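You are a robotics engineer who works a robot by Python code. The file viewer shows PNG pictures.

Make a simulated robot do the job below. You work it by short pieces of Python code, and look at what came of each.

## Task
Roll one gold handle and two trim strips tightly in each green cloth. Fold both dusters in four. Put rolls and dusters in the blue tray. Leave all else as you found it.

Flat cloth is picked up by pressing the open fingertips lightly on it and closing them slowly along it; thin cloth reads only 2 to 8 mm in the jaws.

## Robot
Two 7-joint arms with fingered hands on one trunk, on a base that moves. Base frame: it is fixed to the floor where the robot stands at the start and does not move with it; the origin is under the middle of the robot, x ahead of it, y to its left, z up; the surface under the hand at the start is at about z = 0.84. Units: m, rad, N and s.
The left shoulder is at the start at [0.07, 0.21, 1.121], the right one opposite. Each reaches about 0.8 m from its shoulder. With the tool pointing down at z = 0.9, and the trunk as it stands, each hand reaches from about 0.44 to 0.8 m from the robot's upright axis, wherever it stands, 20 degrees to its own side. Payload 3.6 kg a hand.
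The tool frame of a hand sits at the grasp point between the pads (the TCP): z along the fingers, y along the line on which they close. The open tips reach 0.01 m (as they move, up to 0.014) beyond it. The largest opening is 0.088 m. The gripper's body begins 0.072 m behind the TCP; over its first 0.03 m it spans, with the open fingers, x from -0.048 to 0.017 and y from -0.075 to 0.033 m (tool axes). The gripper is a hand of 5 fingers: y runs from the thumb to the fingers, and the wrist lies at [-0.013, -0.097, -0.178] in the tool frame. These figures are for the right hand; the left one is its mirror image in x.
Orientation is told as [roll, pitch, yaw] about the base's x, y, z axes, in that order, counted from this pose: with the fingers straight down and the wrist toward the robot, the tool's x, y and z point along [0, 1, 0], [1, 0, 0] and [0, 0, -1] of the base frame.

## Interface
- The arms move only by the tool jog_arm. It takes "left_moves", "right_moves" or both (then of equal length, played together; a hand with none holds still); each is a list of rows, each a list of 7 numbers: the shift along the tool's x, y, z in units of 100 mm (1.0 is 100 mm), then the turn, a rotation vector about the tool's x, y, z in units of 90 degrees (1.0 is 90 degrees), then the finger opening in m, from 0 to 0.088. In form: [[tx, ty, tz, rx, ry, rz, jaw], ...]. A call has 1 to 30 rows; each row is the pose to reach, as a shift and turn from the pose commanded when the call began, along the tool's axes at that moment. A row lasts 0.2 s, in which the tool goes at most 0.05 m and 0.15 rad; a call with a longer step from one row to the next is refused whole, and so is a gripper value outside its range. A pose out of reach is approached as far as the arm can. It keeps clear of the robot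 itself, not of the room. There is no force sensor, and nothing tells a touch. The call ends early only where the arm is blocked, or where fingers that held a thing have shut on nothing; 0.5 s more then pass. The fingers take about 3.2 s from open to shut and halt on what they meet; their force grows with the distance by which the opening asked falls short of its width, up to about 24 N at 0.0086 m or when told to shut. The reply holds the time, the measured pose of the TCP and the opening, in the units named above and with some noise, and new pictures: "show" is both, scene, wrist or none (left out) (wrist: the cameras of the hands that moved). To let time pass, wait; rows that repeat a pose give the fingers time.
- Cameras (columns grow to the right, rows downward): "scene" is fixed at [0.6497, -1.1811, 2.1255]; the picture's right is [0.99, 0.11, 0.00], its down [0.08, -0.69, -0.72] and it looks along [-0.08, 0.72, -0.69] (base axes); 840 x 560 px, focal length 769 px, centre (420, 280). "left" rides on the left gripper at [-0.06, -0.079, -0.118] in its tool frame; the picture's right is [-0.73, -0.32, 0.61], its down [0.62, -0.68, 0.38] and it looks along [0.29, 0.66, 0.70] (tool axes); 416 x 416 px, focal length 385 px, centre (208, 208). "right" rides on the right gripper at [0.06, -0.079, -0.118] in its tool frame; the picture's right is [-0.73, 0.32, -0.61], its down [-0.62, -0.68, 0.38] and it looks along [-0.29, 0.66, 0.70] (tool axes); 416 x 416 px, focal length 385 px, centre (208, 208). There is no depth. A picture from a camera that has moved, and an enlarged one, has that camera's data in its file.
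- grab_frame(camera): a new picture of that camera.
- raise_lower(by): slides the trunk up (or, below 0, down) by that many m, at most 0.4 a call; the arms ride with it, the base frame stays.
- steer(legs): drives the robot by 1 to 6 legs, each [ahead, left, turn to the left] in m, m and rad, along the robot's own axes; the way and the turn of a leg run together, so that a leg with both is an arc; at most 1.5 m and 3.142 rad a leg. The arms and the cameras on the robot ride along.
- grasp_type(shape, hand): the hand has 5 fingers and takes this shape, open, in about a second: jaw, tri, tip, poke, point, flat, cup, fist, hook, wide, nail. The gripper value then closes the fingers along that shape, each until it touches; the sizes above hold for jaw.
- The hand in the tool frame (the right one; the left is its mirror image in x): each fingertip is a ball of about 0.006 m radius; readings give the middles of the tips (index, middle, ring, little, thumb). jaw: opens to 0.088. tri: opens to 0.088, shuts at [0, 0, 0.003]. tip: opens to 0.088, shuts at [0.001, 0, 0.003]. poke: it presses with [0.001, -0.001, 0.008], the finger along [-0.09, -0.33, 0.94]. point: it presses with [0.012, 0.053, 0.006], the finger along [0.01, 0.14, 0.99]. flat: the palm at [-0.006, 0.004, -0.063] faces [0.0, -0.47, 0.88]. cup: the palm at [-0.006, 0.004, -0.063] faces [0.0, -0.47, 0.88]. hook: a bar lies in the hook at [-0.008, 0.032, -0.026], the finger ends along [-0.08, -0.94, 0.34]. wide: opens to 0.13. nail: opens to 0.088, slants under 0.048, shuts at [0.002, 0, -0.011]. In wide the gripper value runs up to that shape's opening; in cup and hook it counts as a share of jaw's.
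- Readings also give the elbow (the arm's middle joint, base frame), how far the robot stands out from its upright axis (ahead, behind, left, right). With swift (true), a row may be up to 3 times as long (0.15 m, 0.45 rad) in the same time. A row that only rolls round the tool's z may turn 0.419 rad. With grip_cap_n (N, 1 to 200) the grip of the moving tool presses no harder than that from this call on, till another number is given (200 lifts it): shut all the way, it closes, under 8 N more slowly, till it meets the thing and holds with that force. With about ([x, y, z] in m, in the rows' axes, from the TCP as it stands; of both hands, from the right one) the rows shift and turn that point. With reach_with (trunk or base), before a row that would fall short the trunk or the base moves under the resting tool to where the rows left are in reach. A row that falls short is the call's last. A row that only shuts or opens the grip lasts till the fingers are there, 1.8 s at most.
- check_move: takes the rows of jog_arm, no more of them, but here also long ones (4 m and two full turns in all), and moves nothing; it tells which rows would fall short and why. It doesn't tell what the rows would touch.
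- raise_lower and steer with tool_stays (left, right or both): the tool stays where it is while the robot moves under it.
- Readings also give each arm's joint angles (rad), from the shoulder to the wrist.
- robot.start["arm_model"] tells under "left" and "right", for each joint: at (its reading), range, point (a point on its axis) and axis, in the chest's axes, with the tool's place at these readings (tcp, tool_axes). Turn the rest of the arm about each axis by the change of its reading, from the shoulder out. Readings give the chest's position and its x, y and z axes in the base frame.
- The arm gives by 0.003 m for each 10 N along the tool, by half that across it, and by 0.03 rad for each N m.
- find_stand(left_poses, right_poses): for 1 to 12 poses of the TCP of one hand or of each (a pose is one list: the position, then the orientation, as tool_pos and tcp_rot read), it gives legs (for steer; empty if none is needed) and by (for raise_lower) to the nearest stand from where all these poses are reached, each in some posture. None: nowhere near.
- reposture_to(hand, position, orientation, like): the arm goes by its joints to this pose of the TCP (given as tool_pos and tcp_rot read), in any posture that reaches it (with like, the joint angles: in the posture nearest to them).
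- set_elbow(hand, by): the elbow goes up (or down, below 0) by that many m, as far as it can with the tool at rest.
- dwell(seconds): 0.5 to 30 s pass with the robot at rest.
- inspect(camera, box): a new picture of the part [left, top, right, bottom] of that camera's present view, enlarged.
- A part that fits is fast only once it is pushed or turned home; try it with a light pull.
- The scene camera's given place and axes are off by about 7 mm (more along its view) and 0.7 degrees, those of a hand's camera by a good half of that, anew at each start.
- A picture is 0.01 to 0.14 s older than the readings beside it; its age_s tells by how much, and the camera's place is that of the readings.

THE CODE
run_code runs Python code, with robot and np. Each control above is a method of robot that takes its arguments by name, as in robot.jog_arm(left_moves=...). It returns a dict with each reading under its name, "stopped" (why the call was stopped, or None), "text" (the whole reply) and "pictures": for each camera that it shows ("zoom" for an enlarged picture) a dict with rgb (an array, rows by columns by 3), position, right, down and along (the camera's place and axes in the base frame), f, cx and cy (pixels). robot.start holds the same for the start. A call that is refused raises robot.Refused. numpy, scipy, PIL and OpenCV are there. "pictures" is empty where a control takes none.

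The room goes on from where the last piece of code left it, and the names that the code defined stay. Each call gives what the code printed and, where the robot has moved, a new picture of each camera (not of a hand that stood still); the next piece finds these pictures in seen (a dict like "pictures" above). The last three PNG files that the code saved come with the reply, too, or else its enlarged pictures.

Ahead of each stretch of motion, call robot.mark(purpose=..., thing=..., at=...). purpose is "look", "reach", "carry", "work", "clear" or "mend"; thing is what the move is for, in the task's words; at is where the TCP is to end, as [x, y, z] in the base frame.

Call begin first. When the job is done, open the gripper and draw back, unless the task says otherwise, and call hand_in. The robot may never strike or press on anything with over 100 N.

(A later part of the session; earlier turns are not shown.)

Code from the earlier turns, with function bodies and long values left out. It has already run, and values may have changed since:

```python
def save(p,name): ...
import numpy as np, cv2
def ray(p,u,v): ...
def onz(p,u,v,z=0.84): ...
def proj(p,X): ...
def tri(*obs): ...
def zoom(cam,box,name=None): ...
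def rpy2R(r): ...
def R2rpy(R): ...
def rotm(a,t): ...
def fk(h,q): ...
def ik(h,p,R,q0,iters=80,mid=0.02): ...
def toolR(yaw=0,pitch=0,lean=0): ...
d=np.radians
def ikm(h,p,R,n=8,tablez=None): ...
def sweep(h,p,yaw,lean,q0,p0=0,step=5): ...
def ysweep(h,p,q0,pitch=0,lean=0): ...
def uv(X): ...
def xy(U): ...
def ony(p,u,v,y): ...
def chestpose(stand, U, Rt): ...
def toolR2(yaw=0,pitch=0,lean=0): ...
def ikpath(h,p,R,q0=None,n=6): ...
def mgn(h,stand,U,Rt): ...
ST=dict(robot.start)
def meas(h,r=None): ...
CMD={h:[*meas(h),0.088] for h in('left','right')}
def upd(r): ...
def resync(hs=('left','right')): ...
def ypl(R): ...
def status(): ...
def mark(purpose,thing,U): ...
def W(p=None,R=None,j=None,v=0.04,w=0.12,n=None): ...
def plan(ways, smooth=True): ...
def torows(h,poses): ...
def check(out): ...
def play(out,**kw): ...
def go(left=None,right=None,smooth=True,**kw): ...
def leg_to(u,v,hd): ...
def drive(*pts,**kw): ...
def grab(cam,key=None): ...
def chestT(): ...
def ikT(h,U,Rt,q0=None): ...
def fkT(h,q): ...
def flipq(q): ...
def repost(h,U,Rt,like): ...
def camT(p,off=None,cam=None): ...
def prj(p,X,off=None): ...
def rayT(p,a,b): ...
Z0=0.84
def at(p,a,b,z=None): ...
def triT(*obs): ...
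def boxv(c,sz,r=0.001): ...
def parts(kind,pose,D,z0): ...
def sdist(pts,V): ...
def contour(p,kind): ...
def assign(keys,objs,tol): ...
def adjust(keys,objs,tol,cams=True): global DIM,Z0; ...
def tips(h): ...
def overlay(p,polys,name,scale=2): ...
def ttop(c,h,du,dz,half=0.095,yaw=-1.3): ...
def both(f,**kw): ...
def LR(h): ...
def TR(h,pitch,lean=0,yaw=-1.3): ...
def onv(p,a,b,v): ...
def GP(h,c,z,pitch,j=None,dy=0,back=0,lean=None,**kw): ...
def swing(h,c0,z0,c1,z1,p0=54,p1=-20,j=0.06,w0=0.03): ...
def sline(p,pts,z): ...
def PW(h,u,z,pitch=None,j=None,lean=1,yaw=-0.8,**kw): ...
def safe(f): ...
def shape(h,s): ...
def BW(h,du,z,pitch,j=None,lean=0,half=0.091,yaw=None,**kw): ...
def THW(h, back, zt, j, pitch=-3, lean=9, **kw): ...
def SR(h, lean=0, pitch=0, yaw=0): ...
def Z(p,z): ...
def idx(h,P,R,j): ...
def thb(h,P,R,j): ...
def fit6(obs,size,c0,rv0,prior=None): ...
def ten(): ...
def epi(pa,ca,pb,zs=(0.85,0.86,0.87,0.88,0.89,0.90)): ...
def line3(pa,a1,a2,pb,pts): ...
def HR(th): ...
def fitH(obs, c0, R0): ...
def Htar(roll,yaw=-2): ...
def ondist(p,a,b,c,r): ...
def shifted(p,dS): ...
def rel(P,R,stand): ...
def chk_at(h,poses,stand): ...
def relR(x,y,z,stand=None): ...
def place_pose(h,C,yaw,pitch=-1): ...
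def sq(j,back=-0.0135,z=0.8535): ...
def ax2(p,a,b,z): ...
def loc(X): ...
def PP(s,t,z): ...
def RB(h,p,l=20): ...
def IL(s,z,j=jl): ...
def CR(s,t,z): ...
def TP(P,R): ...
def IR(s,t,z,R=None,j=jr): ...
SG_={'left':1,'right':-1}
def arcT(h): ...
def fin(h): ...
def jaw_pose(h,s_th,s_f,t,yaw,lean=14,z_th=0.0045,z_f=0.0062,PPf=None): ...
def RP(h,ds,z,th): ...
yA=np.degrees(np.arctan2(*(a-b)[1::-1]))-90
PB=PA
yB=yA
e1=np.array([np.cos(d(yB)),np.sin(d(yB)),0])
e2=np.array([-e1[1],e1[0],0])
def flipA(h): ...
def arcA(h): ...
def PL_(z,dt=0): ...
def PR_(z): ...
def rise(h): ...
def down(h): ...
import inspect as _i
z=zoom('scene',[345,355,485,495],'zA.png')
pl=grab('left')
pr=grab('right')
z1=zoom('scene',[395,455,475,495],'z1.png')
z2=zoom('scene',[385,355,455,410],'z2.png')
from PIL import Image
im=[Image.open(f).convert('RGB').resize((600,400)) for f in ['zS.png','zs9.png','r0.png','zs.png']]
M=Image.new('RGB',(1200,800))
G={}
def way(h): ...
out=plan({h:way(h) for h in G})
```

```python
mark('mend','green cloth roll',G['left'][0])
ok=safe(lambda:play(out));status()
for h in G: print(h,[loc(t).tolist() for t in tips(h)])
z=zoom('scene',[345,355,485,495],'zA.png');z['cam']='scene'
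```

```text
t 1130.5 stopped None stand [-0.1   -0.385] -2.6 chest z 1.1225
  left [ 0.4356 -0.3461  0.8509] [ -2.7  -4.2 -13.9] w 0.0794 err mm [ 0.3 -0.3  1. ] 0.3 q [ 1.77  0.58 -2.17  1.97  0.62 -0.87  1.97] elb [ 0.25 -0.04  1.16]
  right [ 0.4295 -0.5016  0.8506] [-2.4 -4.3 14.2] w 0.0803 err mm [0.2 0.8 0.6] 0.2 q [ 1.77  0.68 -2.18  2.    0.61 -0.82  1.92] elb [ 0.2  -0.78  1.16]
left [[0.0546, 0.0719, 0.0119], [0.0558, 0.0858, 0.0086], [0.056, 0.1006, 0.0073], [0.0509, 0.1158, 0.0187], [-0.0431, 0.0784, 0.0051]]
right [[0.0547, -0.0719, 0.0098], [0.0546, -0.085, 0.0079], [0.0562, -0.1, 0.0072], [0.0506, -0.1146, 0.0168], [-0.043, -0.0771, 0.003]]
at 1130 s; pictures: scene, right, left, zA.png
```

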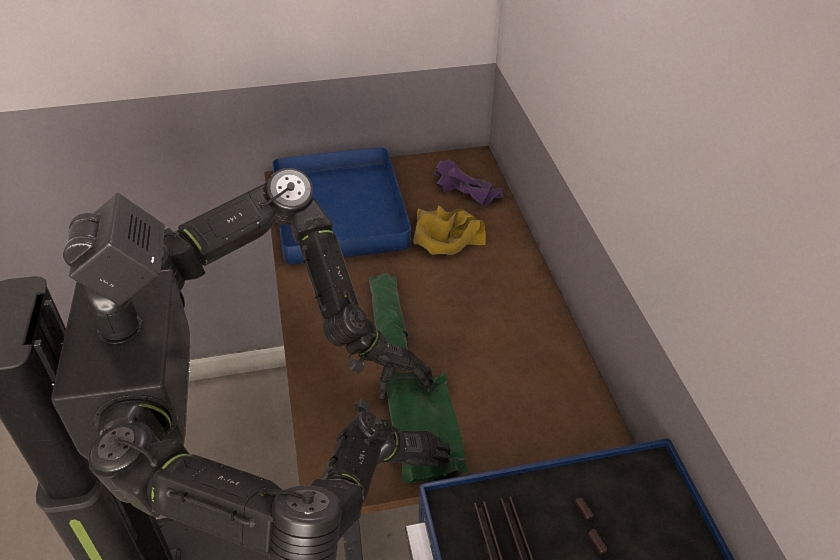

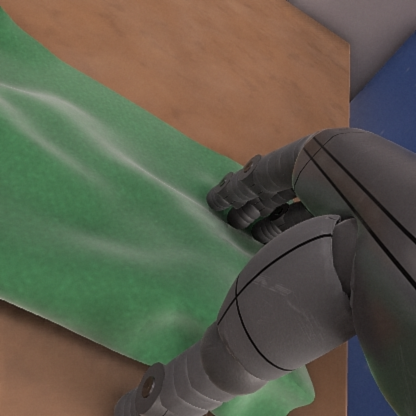

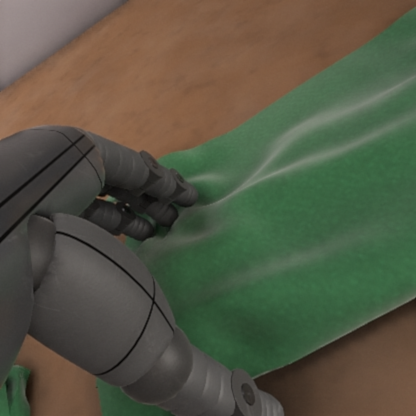

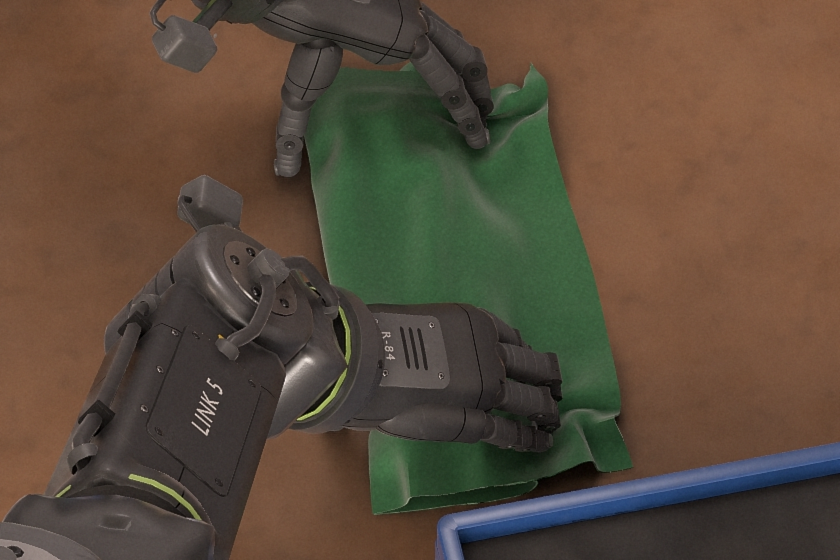

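```python
dzs={'left':-0.0020,'right':-0.0012}
def way(h):
    p=CMD[h][0]
    return [W(p-e1*0.005+[0,0,dzs[h]],None,0.045,n=8),W(None,None,0.02,n=5),W(n=2)]
print(e1,e2)
ok=safe(lambda:both(way,grip_cap_n=14));status()
for h in G: print(h,[loc(t).tolist() for t in tips(h)])
z=zoom('scene',[345,355,485,495],'zA.png');z['cam']='scene'
```

```text
[ 0.999  -0.0438  0.    ] [0.0438 0.999  0.    ]
t 1141.8 stopped None stand [-0.1   -0.385] -2.6 chest z 1.1225
  left [ 0.4296 -0.3458  0.8518] [ -2.9  -3.7 -14. ] w 0.045 err mm [-0.7 -0.2  3.9] 0.5 q [ 1.77  0.58 -2.17  1.98  0.64 -0.87  1.96] elb [ 0.25 -0.04  1.16]
  right [ 0.4238 -0.5015  0.8518] [-2.2 -4.2 14.3] w 0.0459 err mm [-0.6  0.7  3. ] 0.4 q [ 1.77  0.69 -2.18  2.01  0.6  -0.83  1.92] elb [ 0.2  -0.79  1.16]
left [[0.0278, 0.0726, 0.0103], [0.0288, 0.0852, 0.0055], [0.0278, 0.1006, 0.0067], [0.0237, 0.1152, 0.0122], [-0.0318, 0.0762, 0.0068]]
right [[0.0304, -0.0721, 0.0112], [0.0324, -0.0854, 0.0065], [0.0333, -0.0996, 0.0063], [0.0257, -0.115, 0.0127], [-0.0279, -0.0752, 0.0076]]
at 1142 s; pictures: scene, right, left, zA.png
```

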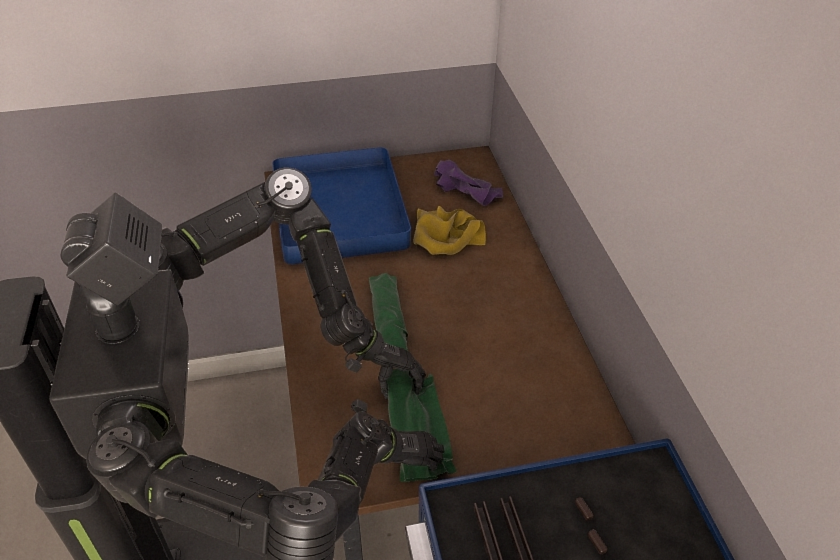

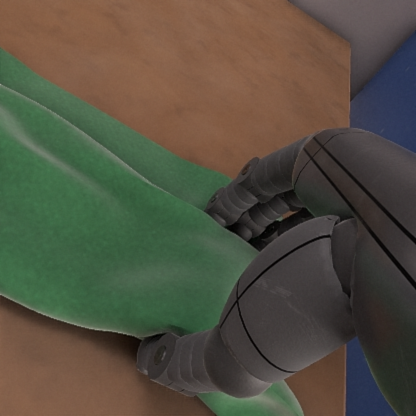

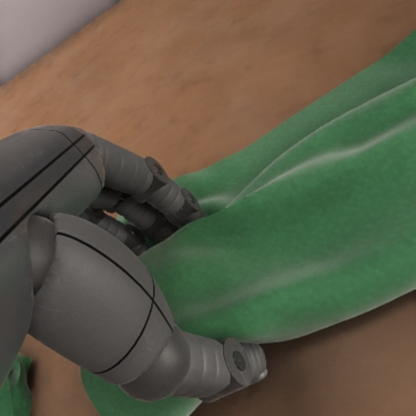

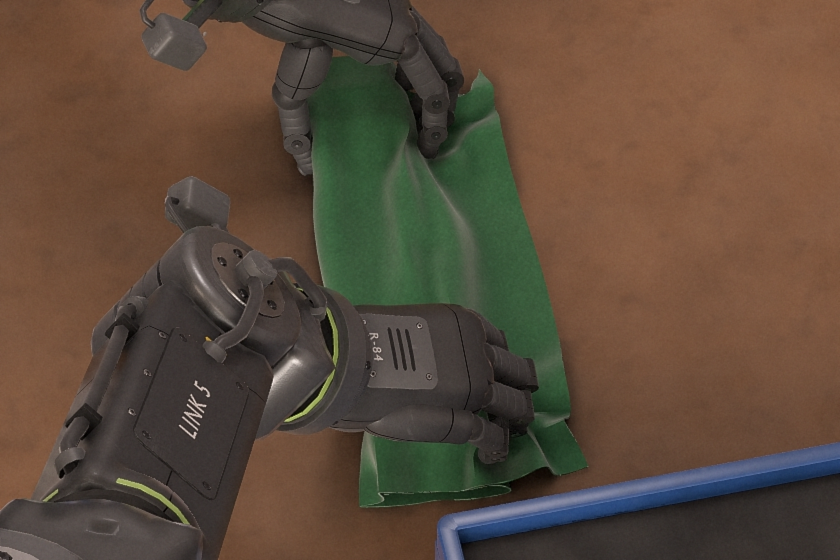

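```python
resync();GB={h:(loc(CMD[h][0]),CMD[h][1].copy()) for h in G}
def RP(h,ds,z,th,j=0.02):
    l,R0_=GB[h];return W(PP(l[0]+ds,l[1],z),rotm(e2,d(th))@R0_,j,v=0.014,w=0.1)
mark('work','green cloth roll',PP(0,0.078,0.08))
ok=safe(lambda:both(lambda h:[W(CMD[h][0]+[0,0,0.016],v=0.003)]));status()
for h in G: print(h,[loc(t).tolist() for t in tips(h)])
z=zoom('scene',[345,355,485,495],'zA.png');z['cam']='scene'
```

```text
t 1143.6 stopped None stand [-0.1   -0.385] -2.6 chest z 1.1224
  left [ 0.4307 -0.3463  0.8632] [ -2.8  -4.1 -13.9] w 0.0446 err mm [ 1.1 -0.5 -4.6] 0.4 q [ 1.81  0.59 -2.18  2.    0.65 -0.88  1.97] elb [ 0.25 -0.04  1.17]
  right [ 0.4249 -0.5016  0.8639] [-2.4 -4.3 14.2] w 0.0446 err mm [ 1.1 -0.2 -3.9] 0.2 q [ 1.8   0.7  -2.17  2.03  0.64 -0.84  1.9 ] elb [ 0.2  -0.79  1.16]
left [[0.0297, 0.071, 0.0214], [0.0304, 0.087, 0.0175], [0.0303, 0.0992, 0.019], [0.0248, 0.1149, 0.0238], [-0.03, 0.0766, 0.0176]]
right [[0.0306, -0.0717, 0.0223], [0.033, -0.0854, 0.0183], [0.0344, -0.0999, 0.0185], [0.0267, -0.1152, 0.0249], [-0.0283, -0.0763, 0.0173]]
at 1144 s; pictures: scene, right, left, zA.png
```

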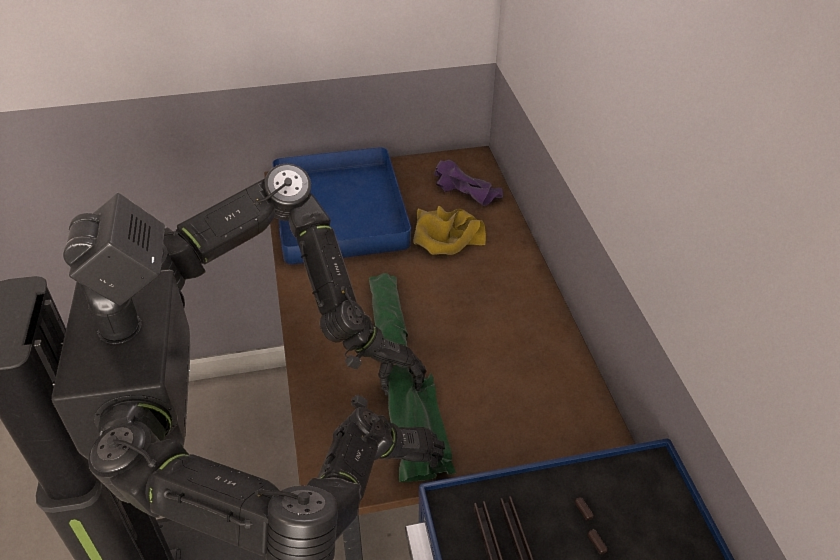

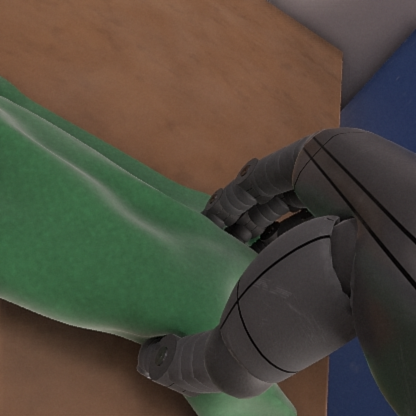

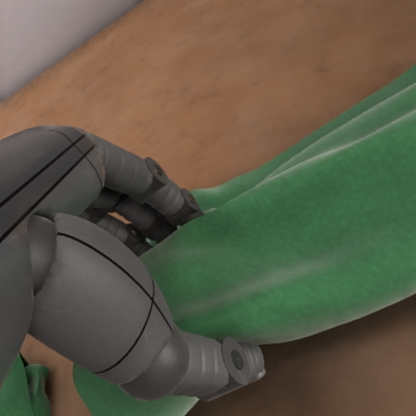

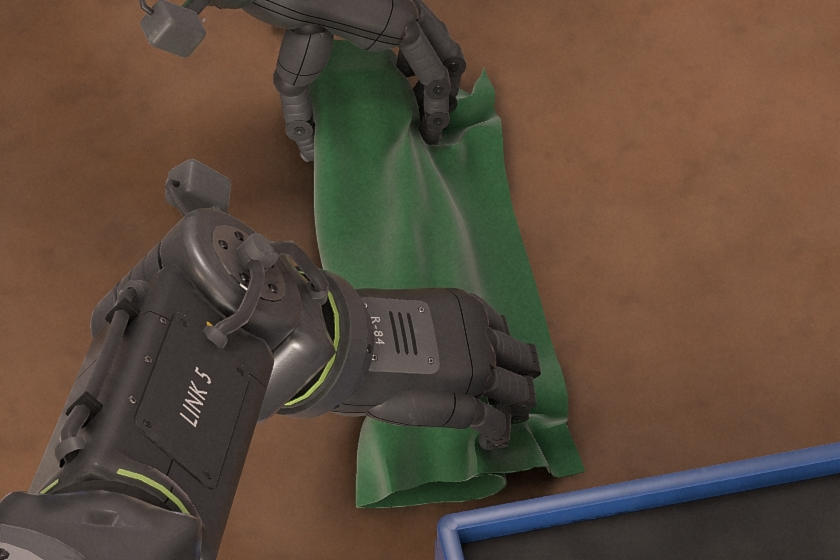

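```python
print('tail edge',loc(at(z,530,250,0.845)),loc(at(z,500,125,0.845)),loc(at(z,568,420,0.845)))
out=plan({h:[RP(h,-0.004,0.05,10),RP(h,-0.03,0.075,32),RP(h,-0.05,0.082,55)] for h in G});t_=check(out);print(t_[:200])
if 'every row' in t_:
    ok=safe(lambda:play(out));status()
    z=zoom('scene',[325,335,485,495],'zA.png');z['cam']='scene'
```

```text
tail edge [0.0685 0.0021 0.0035] [0.0686 0.0839 0.0035] [ 0.0671 -0.1     0.0035]
every row is in reach
left fingertips at the last pose, as now bent (base frame): [[0.487, -0.207, 0.895], [0.481, -0.193, 0.892], [0.477, -0.18, 0.893], [0.475, -0.165, 0.901], [0.451, -0.212, 0.942]
t 1148.6 stopped None stand [-0.1   -0.385] -2.6 chest z 1.1236
  left [ 0.3804 -0.3438  0.9192] [ -2.7  51.1 -14.7] w 0.044 err mm [ 0.8 -0.2 -4.3] 0.7 q [ 1.81  0.47 -2.    1.47  2.14 -1.27  1.  ] elb [ 0.26 -0.08  1.18]
  right [ 0.3747 -0.4995  0.9196] [-2.7 50.9 14.6] w 0.0434 err mm [ 0.9 -0.2 -3.9] 0.6 q [ 1.83  0.54 -2.03  1.49  2.14 -1.28  0.95] elb [ 0.23 -0.74  1.18]
at 1149 s; pictures: scene, right, left, zA.png
```

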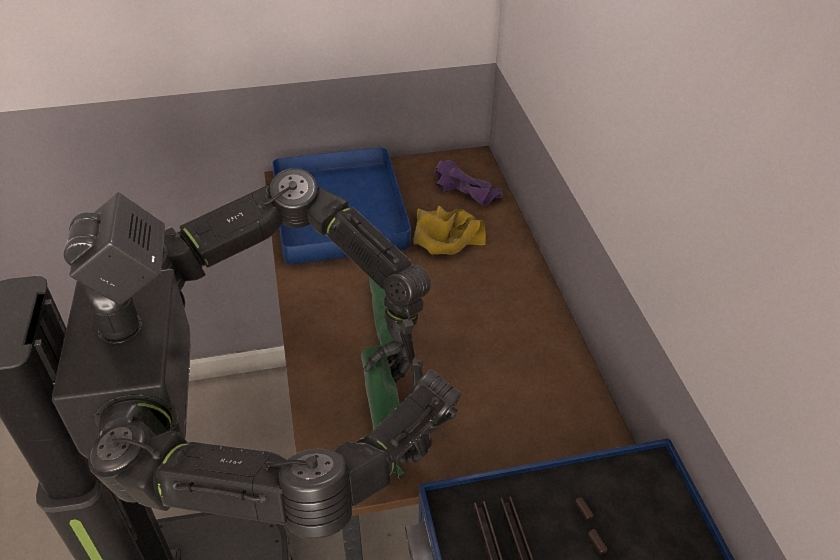

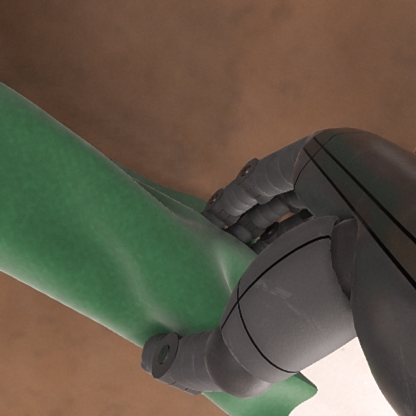

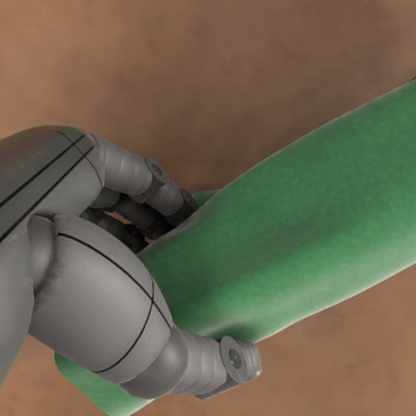

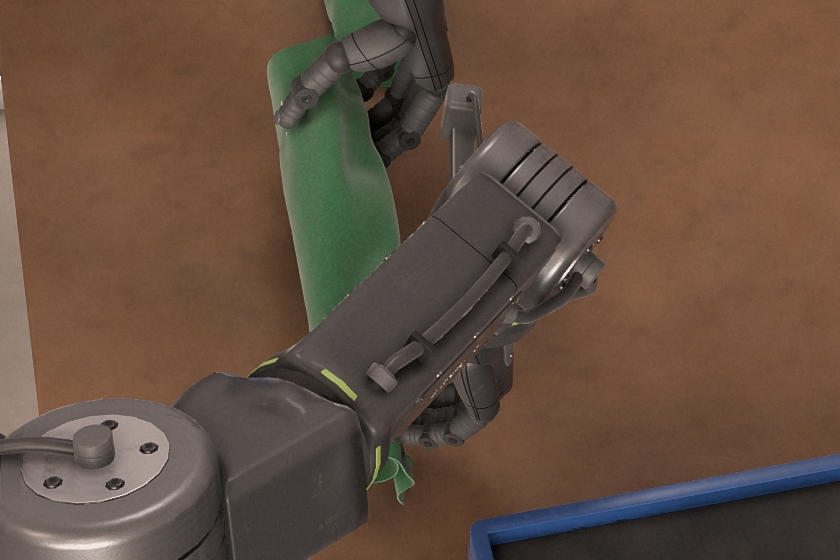

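```python
seq=[(-0.045,0.068,55),(-0.028,0.058,55),(-0.008,0.048,55),(0.010,0.040,50),(0.022,0.031,30),(0.03,0.019,4),(0.031,0.0155,0)]
out=plan({h:[RP(h,*a) for a in seq] for h in G});t_=check(out);print(t_[:100])
mark('work','green cloth roll',PP(0.031,0.078,0.015))
if 'every row' in t_:
    ok=safe(lambda:play(out));status()
    for h in G: print(h,[loc(t).tolist() for t in tips(h)])
    z=zoom('scene',[355,355,495,495],'zA.png');z['cam']='scene'
```

```text
every row is in reach
left fingertips at the last pose, as now bent (base frame): [[0.577, -0.18, 0.
t 1155.0 stopped None stand [-0.1   -0.385] -2.6 chest z 1.1232
  left [ 0.4612 -0.3467  0.8537] [ -2.5  -3.8 -14. ] w 0.0434 err mm [ 0.7  0.5 -3.3] 0.4 q [ 1.74  0.56 -2.13  1.87  0.7  -0.82  1.87] elb [ 0.26 -0.05  1.15]
  right [ 0.455  -0.5035  0.8541] [-2.6 -4.1 14. ] w 0.0431 err mm [ 0.3 -0.7 -2.9] 0.5 q [ 1.72  0.67 -2.1   1.89  0.68 -0.8   1.79] elb [ 0.21 -0.78  1.15]
left [[0.0597, 0.0733, 0.0122], [0.0606, 0.0866, 0.0097], [0.0601, 0.102, 0.0089], [0.0545, 0.1158, 0.0146], [0.0017, 0.0776, 0.0071]]
right [[0.0611, -0.0727, 0.0128], [0.0623, -0.0861, 0.0088], [0.0636, -0.1005, 0.0082], [0.0568, -0.1158, 0.0152], [0.0024, -0.0774, 0.0093]]
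at 1155 s; pictures: scene, right, left, zA.png
```

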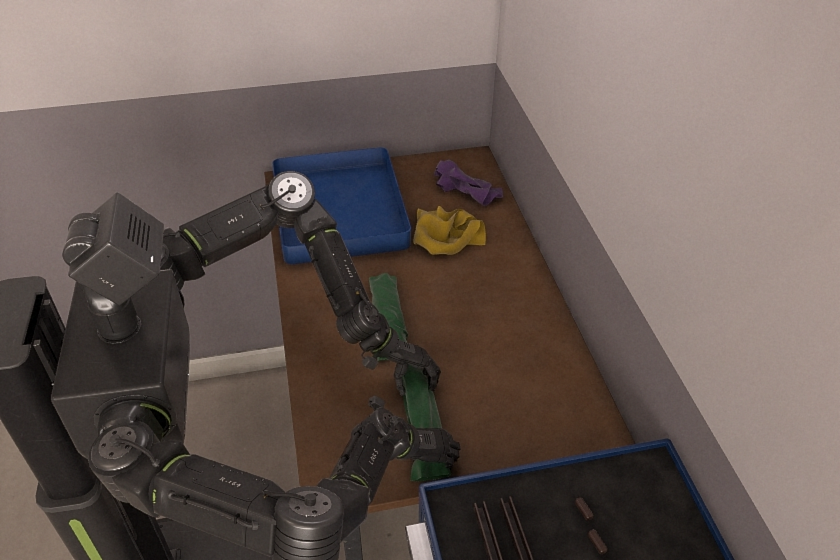

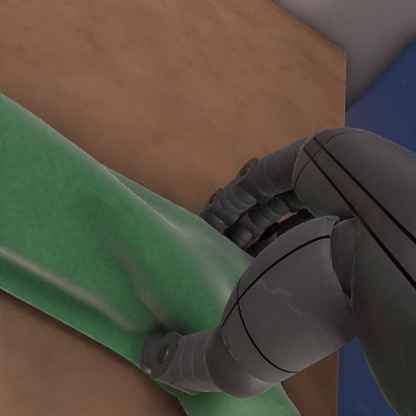

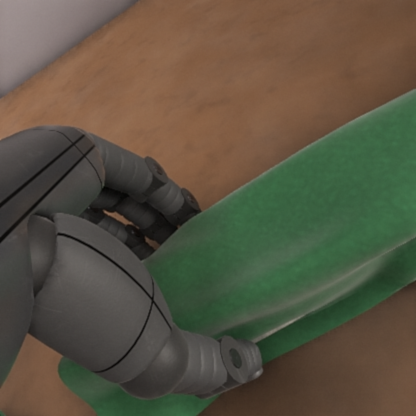

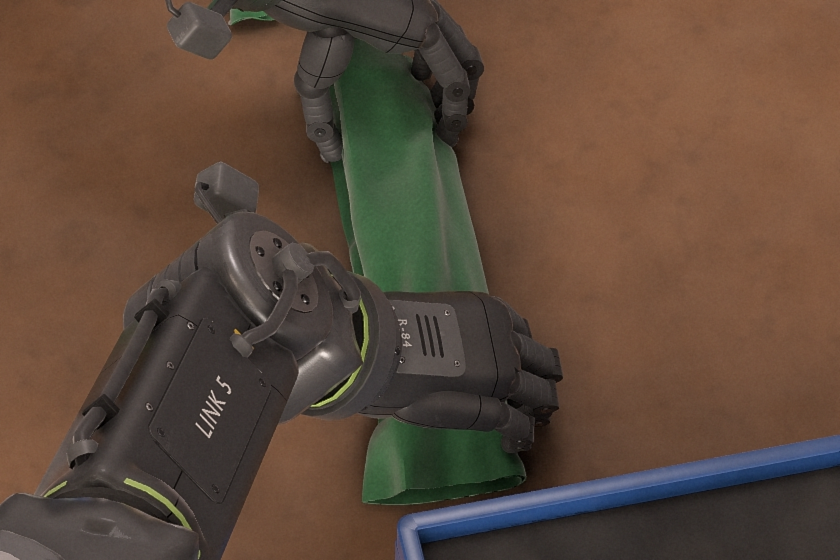

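```python
mark('clear','green cloth roll',CMD['left'][0]+[0,0,0.1])
def way(h):
    p=CMD[h][0]
    return [W(p+[0,0,-0.001],None,0.05,n=3),W(None,None,0.078,n=6),W(p+[0,0,0.045],v=0.015),W(p+[-0.03,0,0.11],v=0.035)]
ok=safe(lambda:both(way));status()
z=zoom('scene',[355,355,495,495],'zA.png');z['cam']='scene'
zy=zoom('scene',[405,195,495,265],'zy.png');zy['cam']='scene'
zp=zoom('scene',[425,150,515,215],'zp.png');zp['cam']='scene'
```

```text
t 1159.9 stopped None stand [-0.1   -0.385] -2.6 chest z 1.123
  left [ 0.4317 -0.3471  0.9627] [ -2.5  -3.6 -14.1] w 0.0778 err mm [ 1.1  0.  -4.3] 0.4 q [ 2.02  0.64 -2.08  2.05  1.   -0.92  1.76] elb [ 0.23 -0.03  1.22]
  right [ 0.4256 -0.5033  0.963 ] [-2.6 -4.2 14.1] w 0.0794 err mm [ 0.9 -0.4 -4. ] 0.4 q [ 1.99  0.76 -2.05  2.08  0.98 -0.92  1.67] elb [ 0.18 -0.8   1.21]
at 1160 s; pictures: scene, right, left, zA.png, zy.png, zp.png
```

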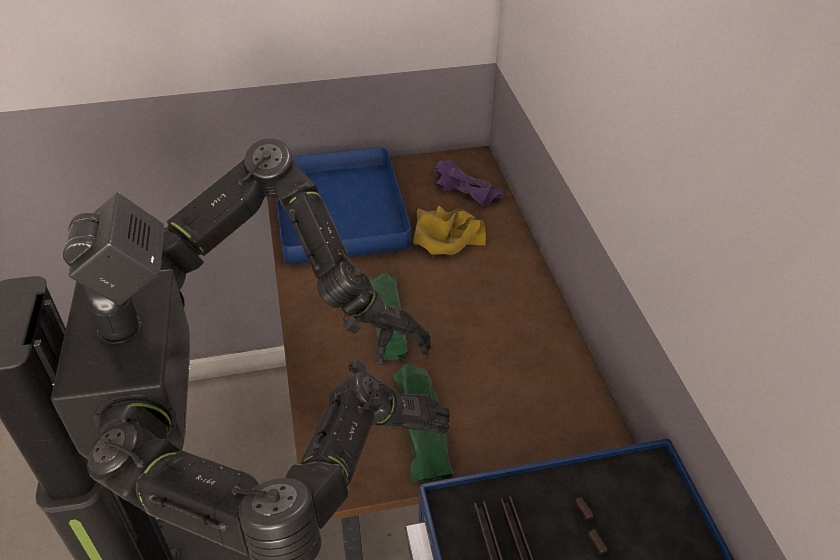

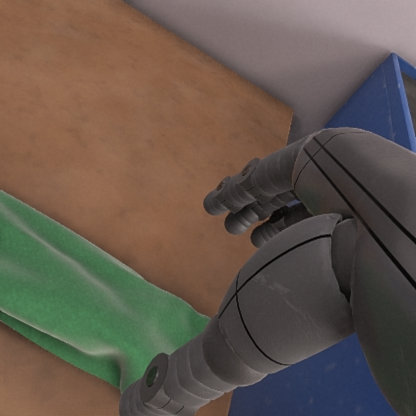

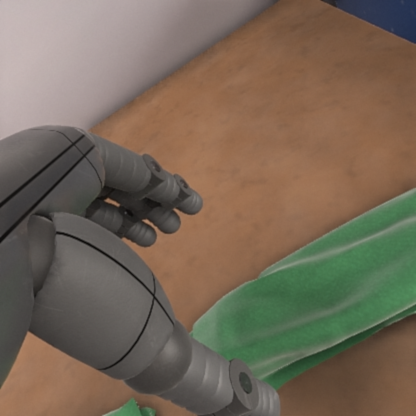

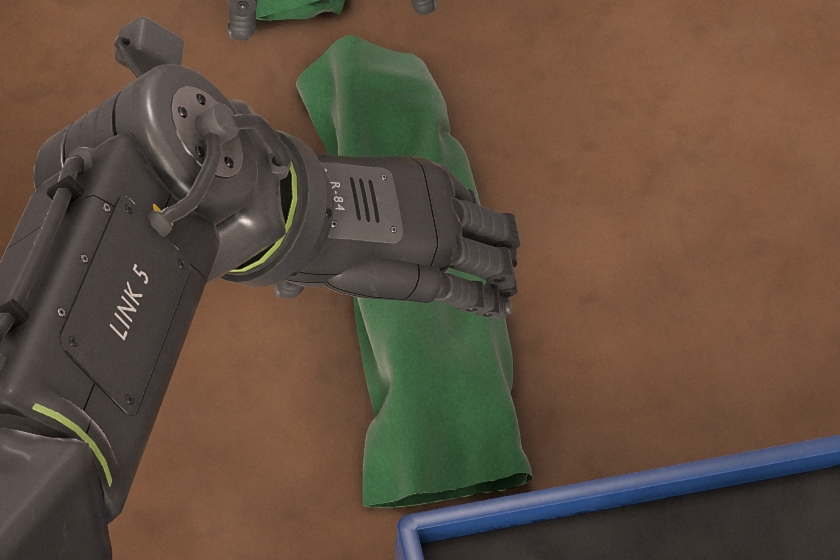

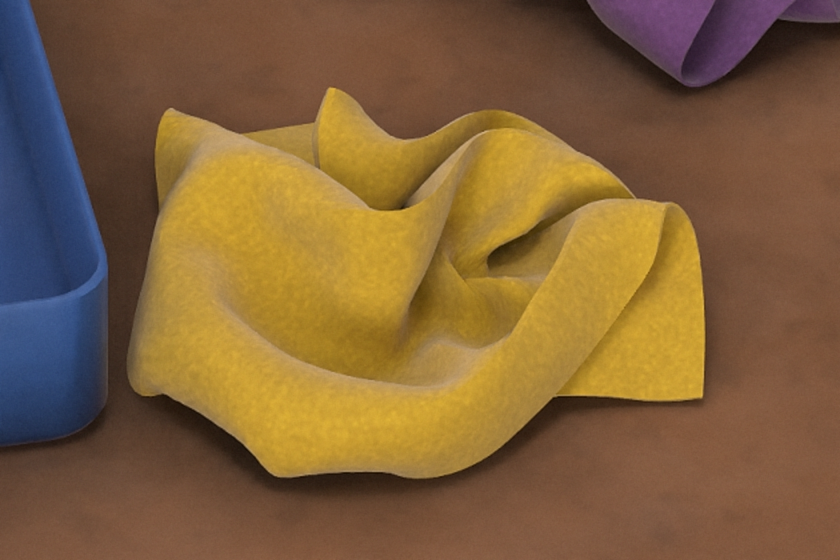

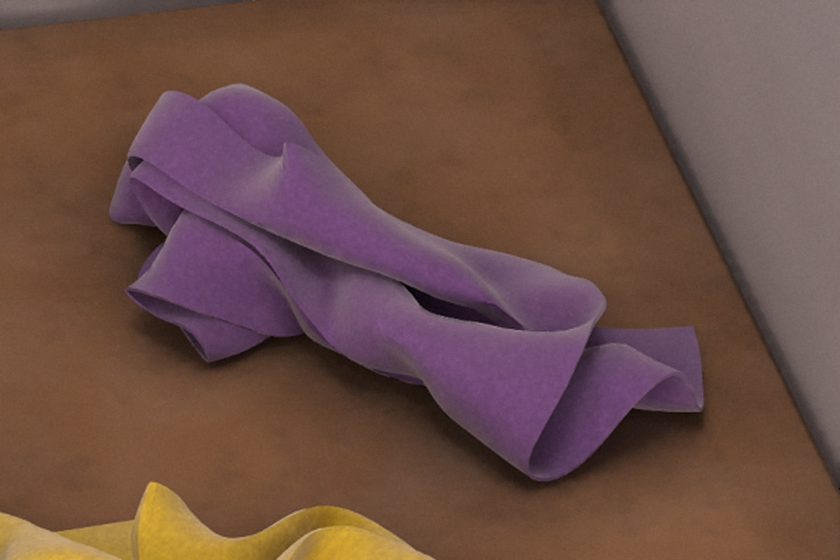

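```python
resync()
ROLLA={'PB':PB.copy(),'yB':yB}
print('rollA', [loc(at(z,*c,0.852)).tolist() for c in [(365,440),(365,505),(530,478),(515,350),(298,82),(440,85),(345,37)]])
for nm,c,zz in [('corner',(703,400),0.841),('edge u',(555,397),0.841),('edge v',(703,290),0.841),('loop',(670,205),0.865),('near',(275,476),0.845),('left',(132,385),0.85),('farL',(170,110),0.87),('peak',(333,90),0.88)]:
    print(nm,at(zy,*c,zz).round(4))
for nm,c,zz in [('p corner',(694,327),0.841),('p c2',(702,410),0.843),('p loop',(540,480),0.843),('p l1',(210,360),0.843),('p l2',(128,292),0.85),('p l3',(112,218),0.843),('p top',(240,86),0.87)]:
    print(nm,at(zp,*c,zz).round(4))
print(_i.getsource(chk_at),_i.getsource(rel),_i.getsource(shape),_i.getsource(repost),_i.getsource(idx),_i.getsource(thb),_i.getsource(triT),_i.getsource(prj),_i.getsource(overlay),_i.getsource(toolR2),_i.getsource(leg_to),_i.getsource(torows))
```

```text
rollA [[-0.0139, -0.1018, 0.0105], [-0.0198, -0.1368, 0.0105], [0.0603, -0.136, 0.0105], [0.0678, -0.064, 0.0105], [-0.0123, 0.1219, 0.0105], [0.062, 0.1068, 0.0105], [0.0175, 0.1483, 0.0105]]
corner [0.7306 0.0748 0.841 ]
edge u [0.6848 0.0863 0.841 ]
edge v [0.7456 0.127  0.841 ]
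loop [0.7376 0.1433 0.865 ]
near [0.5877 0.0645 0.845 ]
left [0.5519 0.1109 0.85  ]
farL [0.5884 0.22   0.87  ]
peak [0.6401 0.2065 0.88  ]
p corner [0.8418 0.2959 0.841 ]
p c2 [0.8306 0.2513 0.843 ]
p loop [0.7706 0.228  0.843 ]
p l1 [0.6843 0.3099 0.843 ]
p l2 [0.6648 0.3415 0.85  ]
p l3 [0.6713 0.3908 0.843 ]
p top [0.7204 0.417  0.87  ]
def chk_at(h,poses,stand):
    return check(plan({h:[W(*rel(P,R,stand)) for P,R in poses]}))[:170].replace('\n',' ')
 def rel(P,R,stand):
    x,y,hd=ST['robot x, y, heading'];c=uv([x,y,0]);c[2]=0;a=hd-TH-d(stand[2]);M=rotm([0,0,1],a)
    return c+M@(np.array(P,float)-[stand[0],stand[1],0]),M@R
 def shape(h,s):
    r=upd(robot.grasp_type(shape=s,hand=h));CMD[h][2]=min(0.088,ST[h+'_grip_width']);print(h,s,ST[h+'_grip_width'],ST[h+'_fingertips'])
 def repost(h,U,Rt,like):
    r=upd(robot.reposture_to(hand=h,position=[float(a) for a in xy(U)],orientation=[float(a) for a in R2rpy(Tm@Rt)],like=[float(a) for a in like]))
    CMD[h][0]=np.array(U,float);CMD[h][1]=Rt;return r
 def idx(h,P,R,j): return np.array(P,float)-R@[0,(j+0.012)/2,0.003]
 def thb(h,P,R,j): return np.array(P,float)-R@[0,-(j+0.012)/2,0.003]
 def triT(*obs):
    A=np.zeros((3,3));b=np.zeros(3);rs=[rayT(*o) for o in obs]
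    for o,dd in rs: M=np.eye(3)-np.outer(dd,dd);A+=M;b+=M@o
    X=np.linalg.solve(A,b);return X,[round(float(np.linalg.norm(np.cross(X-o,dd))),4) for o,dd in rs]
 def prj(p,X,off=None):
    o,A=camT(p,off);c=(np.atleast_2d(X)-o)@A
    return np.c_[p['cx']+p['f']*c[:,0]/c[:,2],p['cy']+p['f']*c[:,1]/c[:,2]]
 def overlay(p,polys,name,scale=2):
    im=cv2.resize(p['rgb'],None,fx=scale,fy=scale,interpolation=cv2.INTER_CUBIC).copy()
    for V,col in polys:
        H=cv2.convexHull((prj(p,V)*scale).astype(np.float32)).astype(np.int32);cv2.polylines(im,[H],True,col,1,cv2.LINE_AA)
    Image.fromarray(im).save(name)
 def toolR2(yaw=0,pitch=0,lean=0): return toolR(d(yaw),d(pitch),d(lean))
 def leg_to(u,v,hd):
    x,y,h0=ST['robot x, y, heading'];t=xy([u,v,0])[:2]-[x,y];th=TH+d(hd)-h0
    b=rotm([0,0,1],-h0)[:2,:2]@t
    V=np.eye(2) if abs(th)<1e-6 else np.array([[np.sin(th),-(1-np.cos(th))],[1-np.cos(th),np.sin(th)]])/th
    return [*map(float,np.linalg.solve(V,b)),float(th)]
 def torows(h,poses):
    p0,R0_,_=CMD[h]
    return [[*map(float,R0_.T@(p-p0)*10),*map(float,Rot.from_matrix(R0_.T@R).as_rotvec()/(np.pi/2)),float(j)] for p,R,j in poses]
at 1160 s; pictures: none, as the robot has not moved
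```

```python
Rp=SR('right',0,-2,-15);print(Rp.round(2))
for st in [(0.12,0.0,0),(0.12,-0.05,0),(0.14,0.0,0),(0.14,0.04,0),(0.12,0.0,10),(0.14,-0.03,10)]:
    print(st,chk_at('right',[((0.70,0.06,0.93),Rp),((0.722,0.105,0.848),Rp)],st))
print(ST.keys())
print(ST['text'][-1500:] if 'text' in ST else '')
```

```text
[[-0.97  0.26  0.01]
 [ 0.26  0.97  0.03]
 [ 0.    0.03 -1.  ]]
(0.12, 0.0, 0) every row is in reach right fingertips at the last pose, as now bent (base frame): [[0.572, -0.086, 0.845], [0.586, -0.086, 0.845], [0.6, -0.086, 0.849], [0.613, -0.086, 
(0.12, -0.05, 0) right hand would fall short: row 13, 14 (row 13: the arm would meet the other arm; short by 0.032 m and 0.0 rad; the last pose is in reach with the trunk moved by -0.05 m
(0.14, 0.0, 0) right hand would fall short: row 14 (row 14: the arm would meet the other arm; short by 0.008 m and 0.0 rad; the last pose is in reach with the trunk moved by -0.05 m; wi
(0.14, 0.04, 0) every row is in reach right fingertips at the last pose, as now bent (base frame): [[0.564, -0.13, 0.845], [0.578, -0.13, 0.845], [0.592, -0.129, 0.849], [0.605, -0.13, 0
(0.12, 0.0, 10) every row is in reach right fingertips at the last pose, as now bent (base frame): [[0.618, -0.185, 0.845], [0.632, -0.187, 0.845], [0.646, -0.19, 0.849], [0.658, -0.192,
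(0.14, -0.03, 10) every row is in reach right fingertips at the last pose, as now bent (base frame): [[0.595, -0.157, 0.845], [0.609, -0.16, 0.845], [0.623, -0.162, 0.849], [0.635, -0.164,
dict_keys(['stopped', 'text', 't', 'left_tool_pos', 'left_tcp_rot', 'left_grip_width', 'left_shape', 'left_fingertips', 'left_joint angles', 'left_elbow', 'right_tool_pos', 'right_tcp_rot', 'right_grip_width', 'right_shape', 'right_fingertips', 'right_joint angles', 'right_elbow', 'trunk travel left (down, up)', 'robot x, y, heading', 'stands out', 'chest position', 'chest axes', 'pictures', 'arm_model', "right joints allow a turn about the tool's z of", "left joints allow a turn about the tool's z of", 'stopped in row 4 (right hand)', 'stopped in row 5 (right hand)', 'stopped in row 3 (right hand)', 'stopped in row 4 (left hand)', 'right hand out of reach, approached as far as the arm can', 'stopped in row 5 (left hand)', 'stopped in row 6 (right hand)', 'stopped in row 7 (left hand)', 'stopped in row 9 (left hand)', 'stopped in row 2 (left hand)', 'stopped in row 14 (right hand)'])
t: 1159.9
left_tool_pos: [0.5195, -0.1922, 0.9627]
left_tcp_rot: [-0.246, -0.063, 0.279]
left_grip_width: 0.0778
left_shape: jaw
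left_fingertips: [[-0.005, 0.0453, 0.0038], [0.0104, 0.045, 0.0046], [0.0235, 0.0456, 0.0016], [0.0359, 0.0435, -0.0151], [-0.0004, -0.0456, 0.0026]]
left_joint angles: [2.018, 0.635, -2.08, 2.049, 0.998, -0.92, 1.765]
left_elbow: [0.225, 0.047, 1.224]
right_tool_pos: [0.5633, -0.3422, 0.963]
right_tcp_rot: [0.246, -0.073, 0.278]
right_grip_width: 0.0794
right_shape: jaw
right_fingertips: [[0.0059, 0.0458, 0.0041], [-0.0085, 0.045, 0.0045], [-0.0228, 0.0443, 0.0001], [-0.0364, 0.0449, -0.0139], [0.0, -0.0459, 0.0028]]
right_joint angles: [1.99, 0.761, -2.054, 2.082, 0.979, -0.92, 1.67]
right_elbow: [0.422, -0.703, 1.208]
left joints allow a turn about the tool's z of: [0.698, -1.92]
right joints allow a turn about the tool's z of: [1.92, -0.524]
trunk travel left (down, up): [-0.659, 0.281]
robot x, y, heading: [0.0275, -0.3971, 0.278]
stands out: [0.59, 0.27, 0.44, 0.48]
chest position: [0.0309, -0.3958, 1.123]
chest axes: [[0.9614, 0.2751, -0.0032], [-0.2751, 0.9614, 0.0002], [0.0032, 0.0007, 1.0]]
at 1160 s; pictures: scene
```

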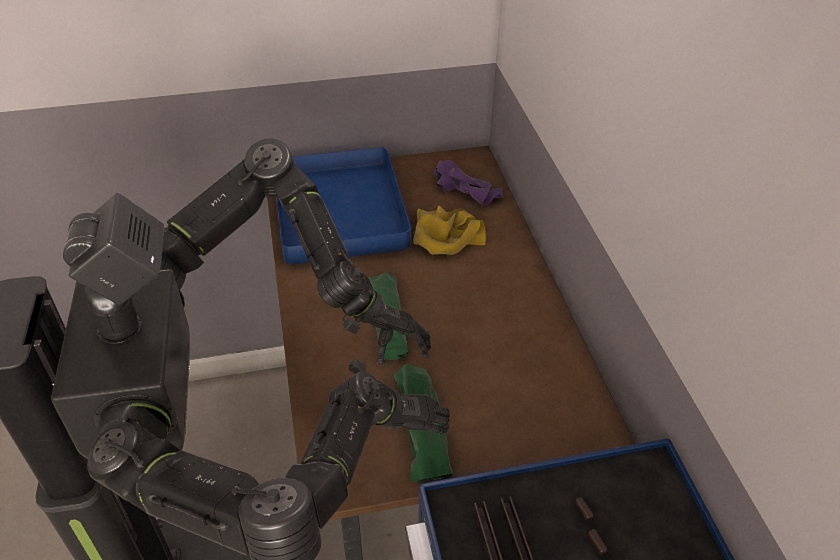

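```python
zc=zoom('scene',[40,230,310,450],'zc.png');zc['cam']='scene'
ps=grab('scene')
c0=np.array([-0.1,-0.385,0]);Mh=rotm([0,0,1],d(-2.6))
for px in [(189,350),(183,278),(178,437),(160,375)]:
    o,dd=rayT(ps,*px);o2=(o-c0)@Mh;d2=dd@Mh
    print(px,[(o2+d2*(y-o2[1])/d2[1]).round(3).tolist() for y in (0.15,0.12,-0.12,-0.15)])
```

```text
(189, 350) [[0.107, 0.15, 0.966], [0.115, 0.12, 0.999], [0.177, -0.12, 1.26], [0.184, -0.15, 1.293]]
(183, 278) [[0.136, 0.15, 1.162], [0.143, 0.12, 1.189], [0.198, -0.12, 1.407], [0.205, -0.15, 1.434]]
(178, 437) [[0.027, 0.15, 0.685], [0.037, 0.12, 0.725], [0.116, -0.12, 1.049], [0.126, -0.15, 1.09]]
(160, 375) [[0.036, 0.15, 0.902], [0.046, 0.12, 0.937], [0.123, -0.12, 1.212], [0.133, -0.15, 1.247]]
at 1160 s; pictures: zc.png
```

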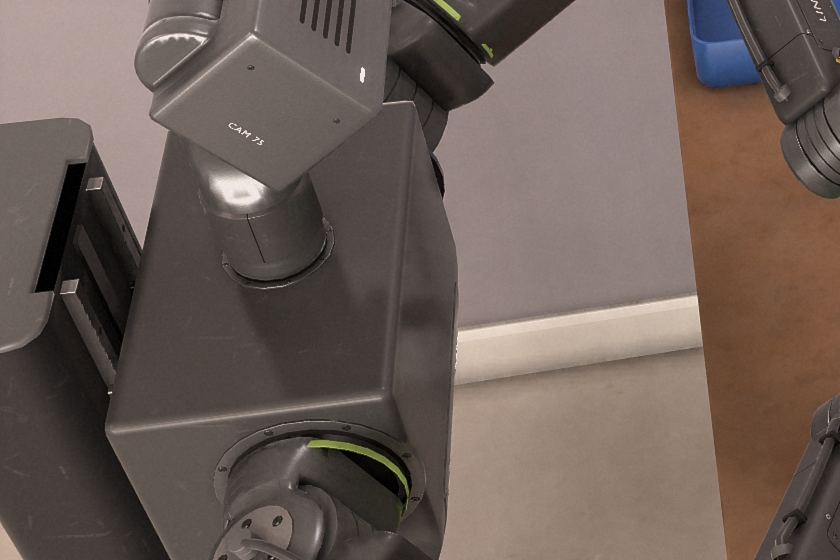

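```python
mark('reach','yellow duster',(0.65,-0.115,0.963))
r=drive((0.12,-0.02,0));status()
pl=grab('left');pr=grab('right')
zy=zoom('scene',[405,195,495,265],'zy.png');zy['cam']='scene'
```

```text
t 1163.2 stopped None stand [ 0.117 -0.017] 0.2 chest z 1.1227
  left [0.647  0.0458 0.9629] [  0.2  -3.6 -14. ] w 0.0778 err mm [0. 0. 0.] 0.0 q [ 2.02  0.64 -2.08  2.05  1.   -0.92  1.76] elb [0.43 0.36 1.22]
  right [ 0.6481 -0.11    0.9632] [ 0.1 -4.2 14.1] w 0.0794 err mm [0. 0. 0.] 0.0 q [ 2.01  0.75 -2.08  2.09  0.98 -0.91  1.68] elb [ 0.41 -0.42  1.21]
at 1163 s; pictures: scene, right, left, zy.png
```

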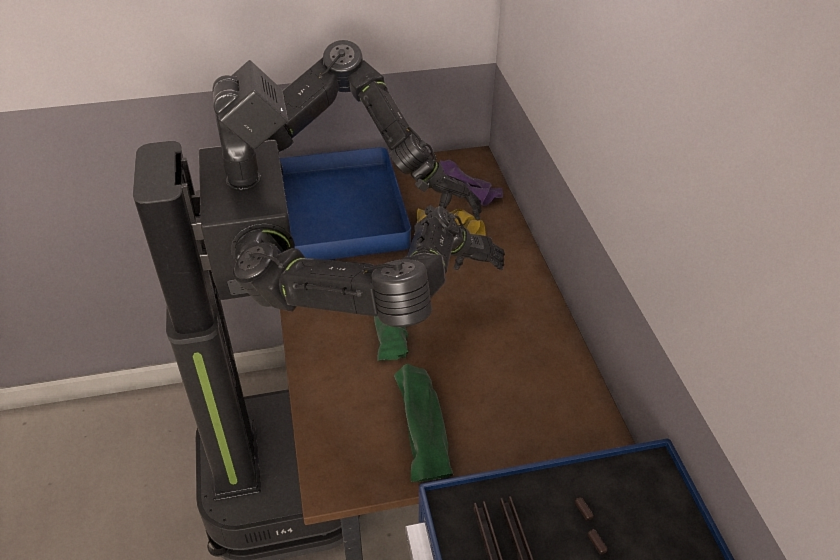

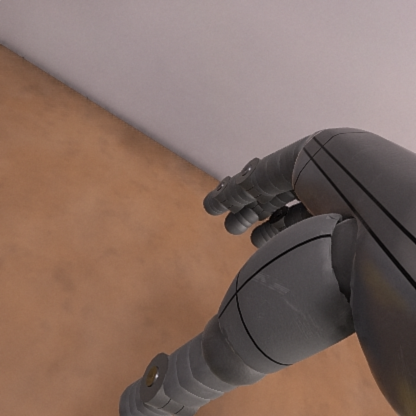

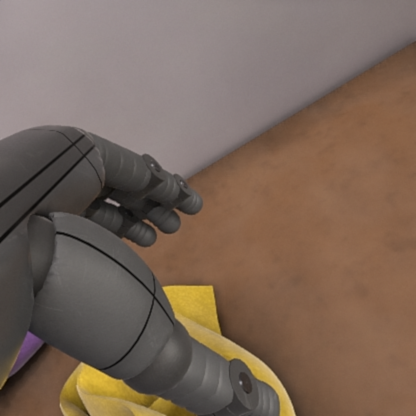

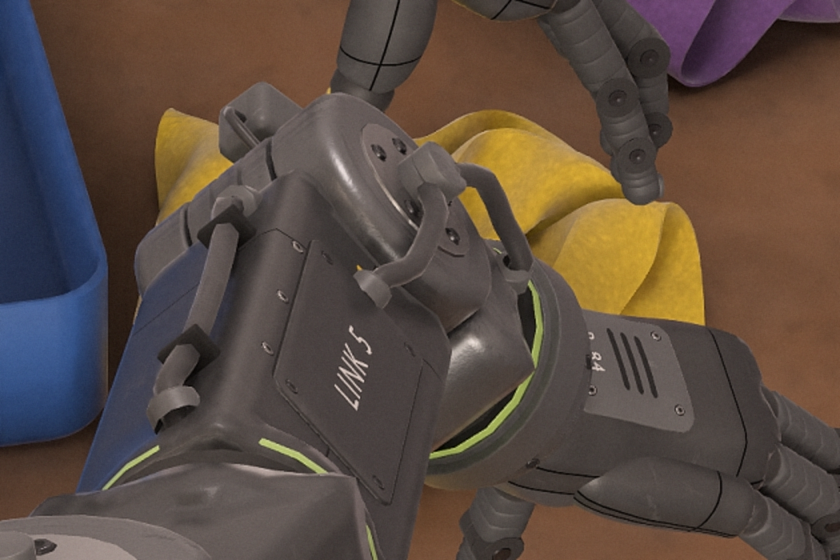

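```python
ps=grab('scene')
print('floor/wall',at(ps,283,366,0.0).round(3),at(ps,2,409,0.0).round(3),'table corner',at(ps,488,146,Z0).round(3), 'wall line',at(ps,497,64,1.2).round(3))
zl=zoom('left',[120,250,270,400],'zl.png');zl['cam']='left'
print('corner L',at(pl,213,286,0.841).round(4),at(pl,165,286,0.841).round(4),at(pl,221,333,0.841).round(4))
print(robot.start['arm_model']['left'])
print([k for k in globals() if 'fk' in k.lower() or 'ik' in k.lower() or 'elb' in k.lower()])
```

```text
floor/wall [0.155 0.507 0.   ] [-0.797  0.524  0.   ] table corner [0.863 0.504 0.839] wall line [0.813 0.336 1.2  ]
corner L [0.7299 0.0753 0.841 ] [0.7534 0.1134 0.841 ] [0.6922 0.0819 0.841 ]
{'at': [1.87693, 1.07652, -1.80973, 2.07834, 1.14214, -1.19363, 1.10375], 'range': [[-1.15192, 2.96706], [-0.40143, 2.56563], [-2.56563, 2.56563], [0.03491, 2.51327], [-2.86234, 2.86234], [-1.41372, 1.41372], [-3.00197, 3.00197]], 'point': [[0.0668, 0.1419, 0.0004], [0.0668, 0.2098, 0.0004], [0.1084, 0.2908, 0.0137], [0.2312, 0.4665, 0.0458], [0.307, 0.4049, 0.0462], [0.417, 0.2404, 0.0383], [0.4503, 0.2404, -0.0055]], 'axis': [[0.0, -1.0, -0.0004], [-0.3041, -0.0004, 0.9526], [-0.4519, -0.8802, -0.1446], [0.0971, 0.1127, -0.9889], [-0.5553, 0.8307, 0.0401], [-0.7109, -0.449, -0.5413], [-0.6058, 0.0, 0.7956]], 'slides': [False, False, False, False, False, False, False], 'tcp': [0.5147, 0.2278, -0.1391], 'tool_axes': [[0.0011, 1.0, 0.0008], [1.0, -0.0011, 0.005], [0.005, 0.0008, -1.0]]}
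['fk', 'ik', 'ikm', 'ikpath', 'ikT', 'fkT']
at 1163 s; pictures: zl.png
```

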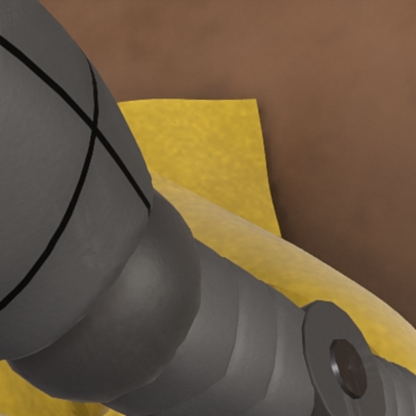

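```python
def elbT(h,U,R):
    q,e,mg,P=ikT(h,U,R);return fkT(h,q)[2][3].round(3),round(e,4),round(mg,2)
PLk=np.array([0.56,0.13,1.03]);RLk=TR('left',-15,14,-10)
print(elbT('left',PLk,RLk))
Rp=SR('right',0,-2,-15)
shape('right','tip')
out=plan({'left':[W((0.60,0.095,1.0),TR('left',-10,14,-5)),W(PLk,RLk)],'right':[W((0.675,-0.05,0.95),SR('right',0,-3,-50),0.05),W((0.712,0.068,0.905),Rp,0.04)]})
t_=check(out);print(t_[:300])
mark('reach','yellow duster',(0.712,0.068,0.905))
if t_.startswith('every row'):
    ok=safe(lambda:play(out));status()
    pr=grab('right');zr=zoom('right',[60,130,340,410],'zr.png');zr['cam']='right'
```

```text
(array([0.311, 0.474, 1.158]), np.float64(0.0001), np.float64(0.04))
right tip 0.0825 [[-0.0001, 0.0493, 0.0018], [-0.0076, -0.0032, -0.0349], [-0.0211, -0.0076, -0.0418], [-0.0303, -0.0081, -0.0487], [0.0, -0.05, 0.0016]]
every row is in reach
left fingertips at the last pose, as now bent (base frame): [[0.535, 0.303, 1.04], [0.534, 0.317, 1.035], [0.533, 0.33, 1.035], [0.525, 0.346, 1.046], [0.447, 0.295, 1.016]]
right fingertips at the last pose, as now bent (base frame): [[0.652, 0.34, 0.904], [0.663, 0.287, 0.94]
t 1167.5 stopped None stand [ 0.118 -0.017] 0.2 chest z 1.1236
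  left [0.5608 0.1299 1.0294] [-10.  -15.1 -14.2] w 0.0778 err mm [ 0.8 -0.1 -0.6] 0.2 q [ 2.27  1.19 -2.13  2.49  0.95 -0.88  1.46] elb [0.3  0.47 1.2 ]
  right [0.7129 0.0682 0.9046] [75.  -2.1  0.1] w 0.0406 err mm [ 0.9  0.2 -0.4] 0.2 q [ 1.57  0.16 -1.73  1.08  1.98 -0.81 -0.55] elb [ 0.5  -0.25  1.12]
at 1167 s; pictures: scene, right, left, zr.png
```

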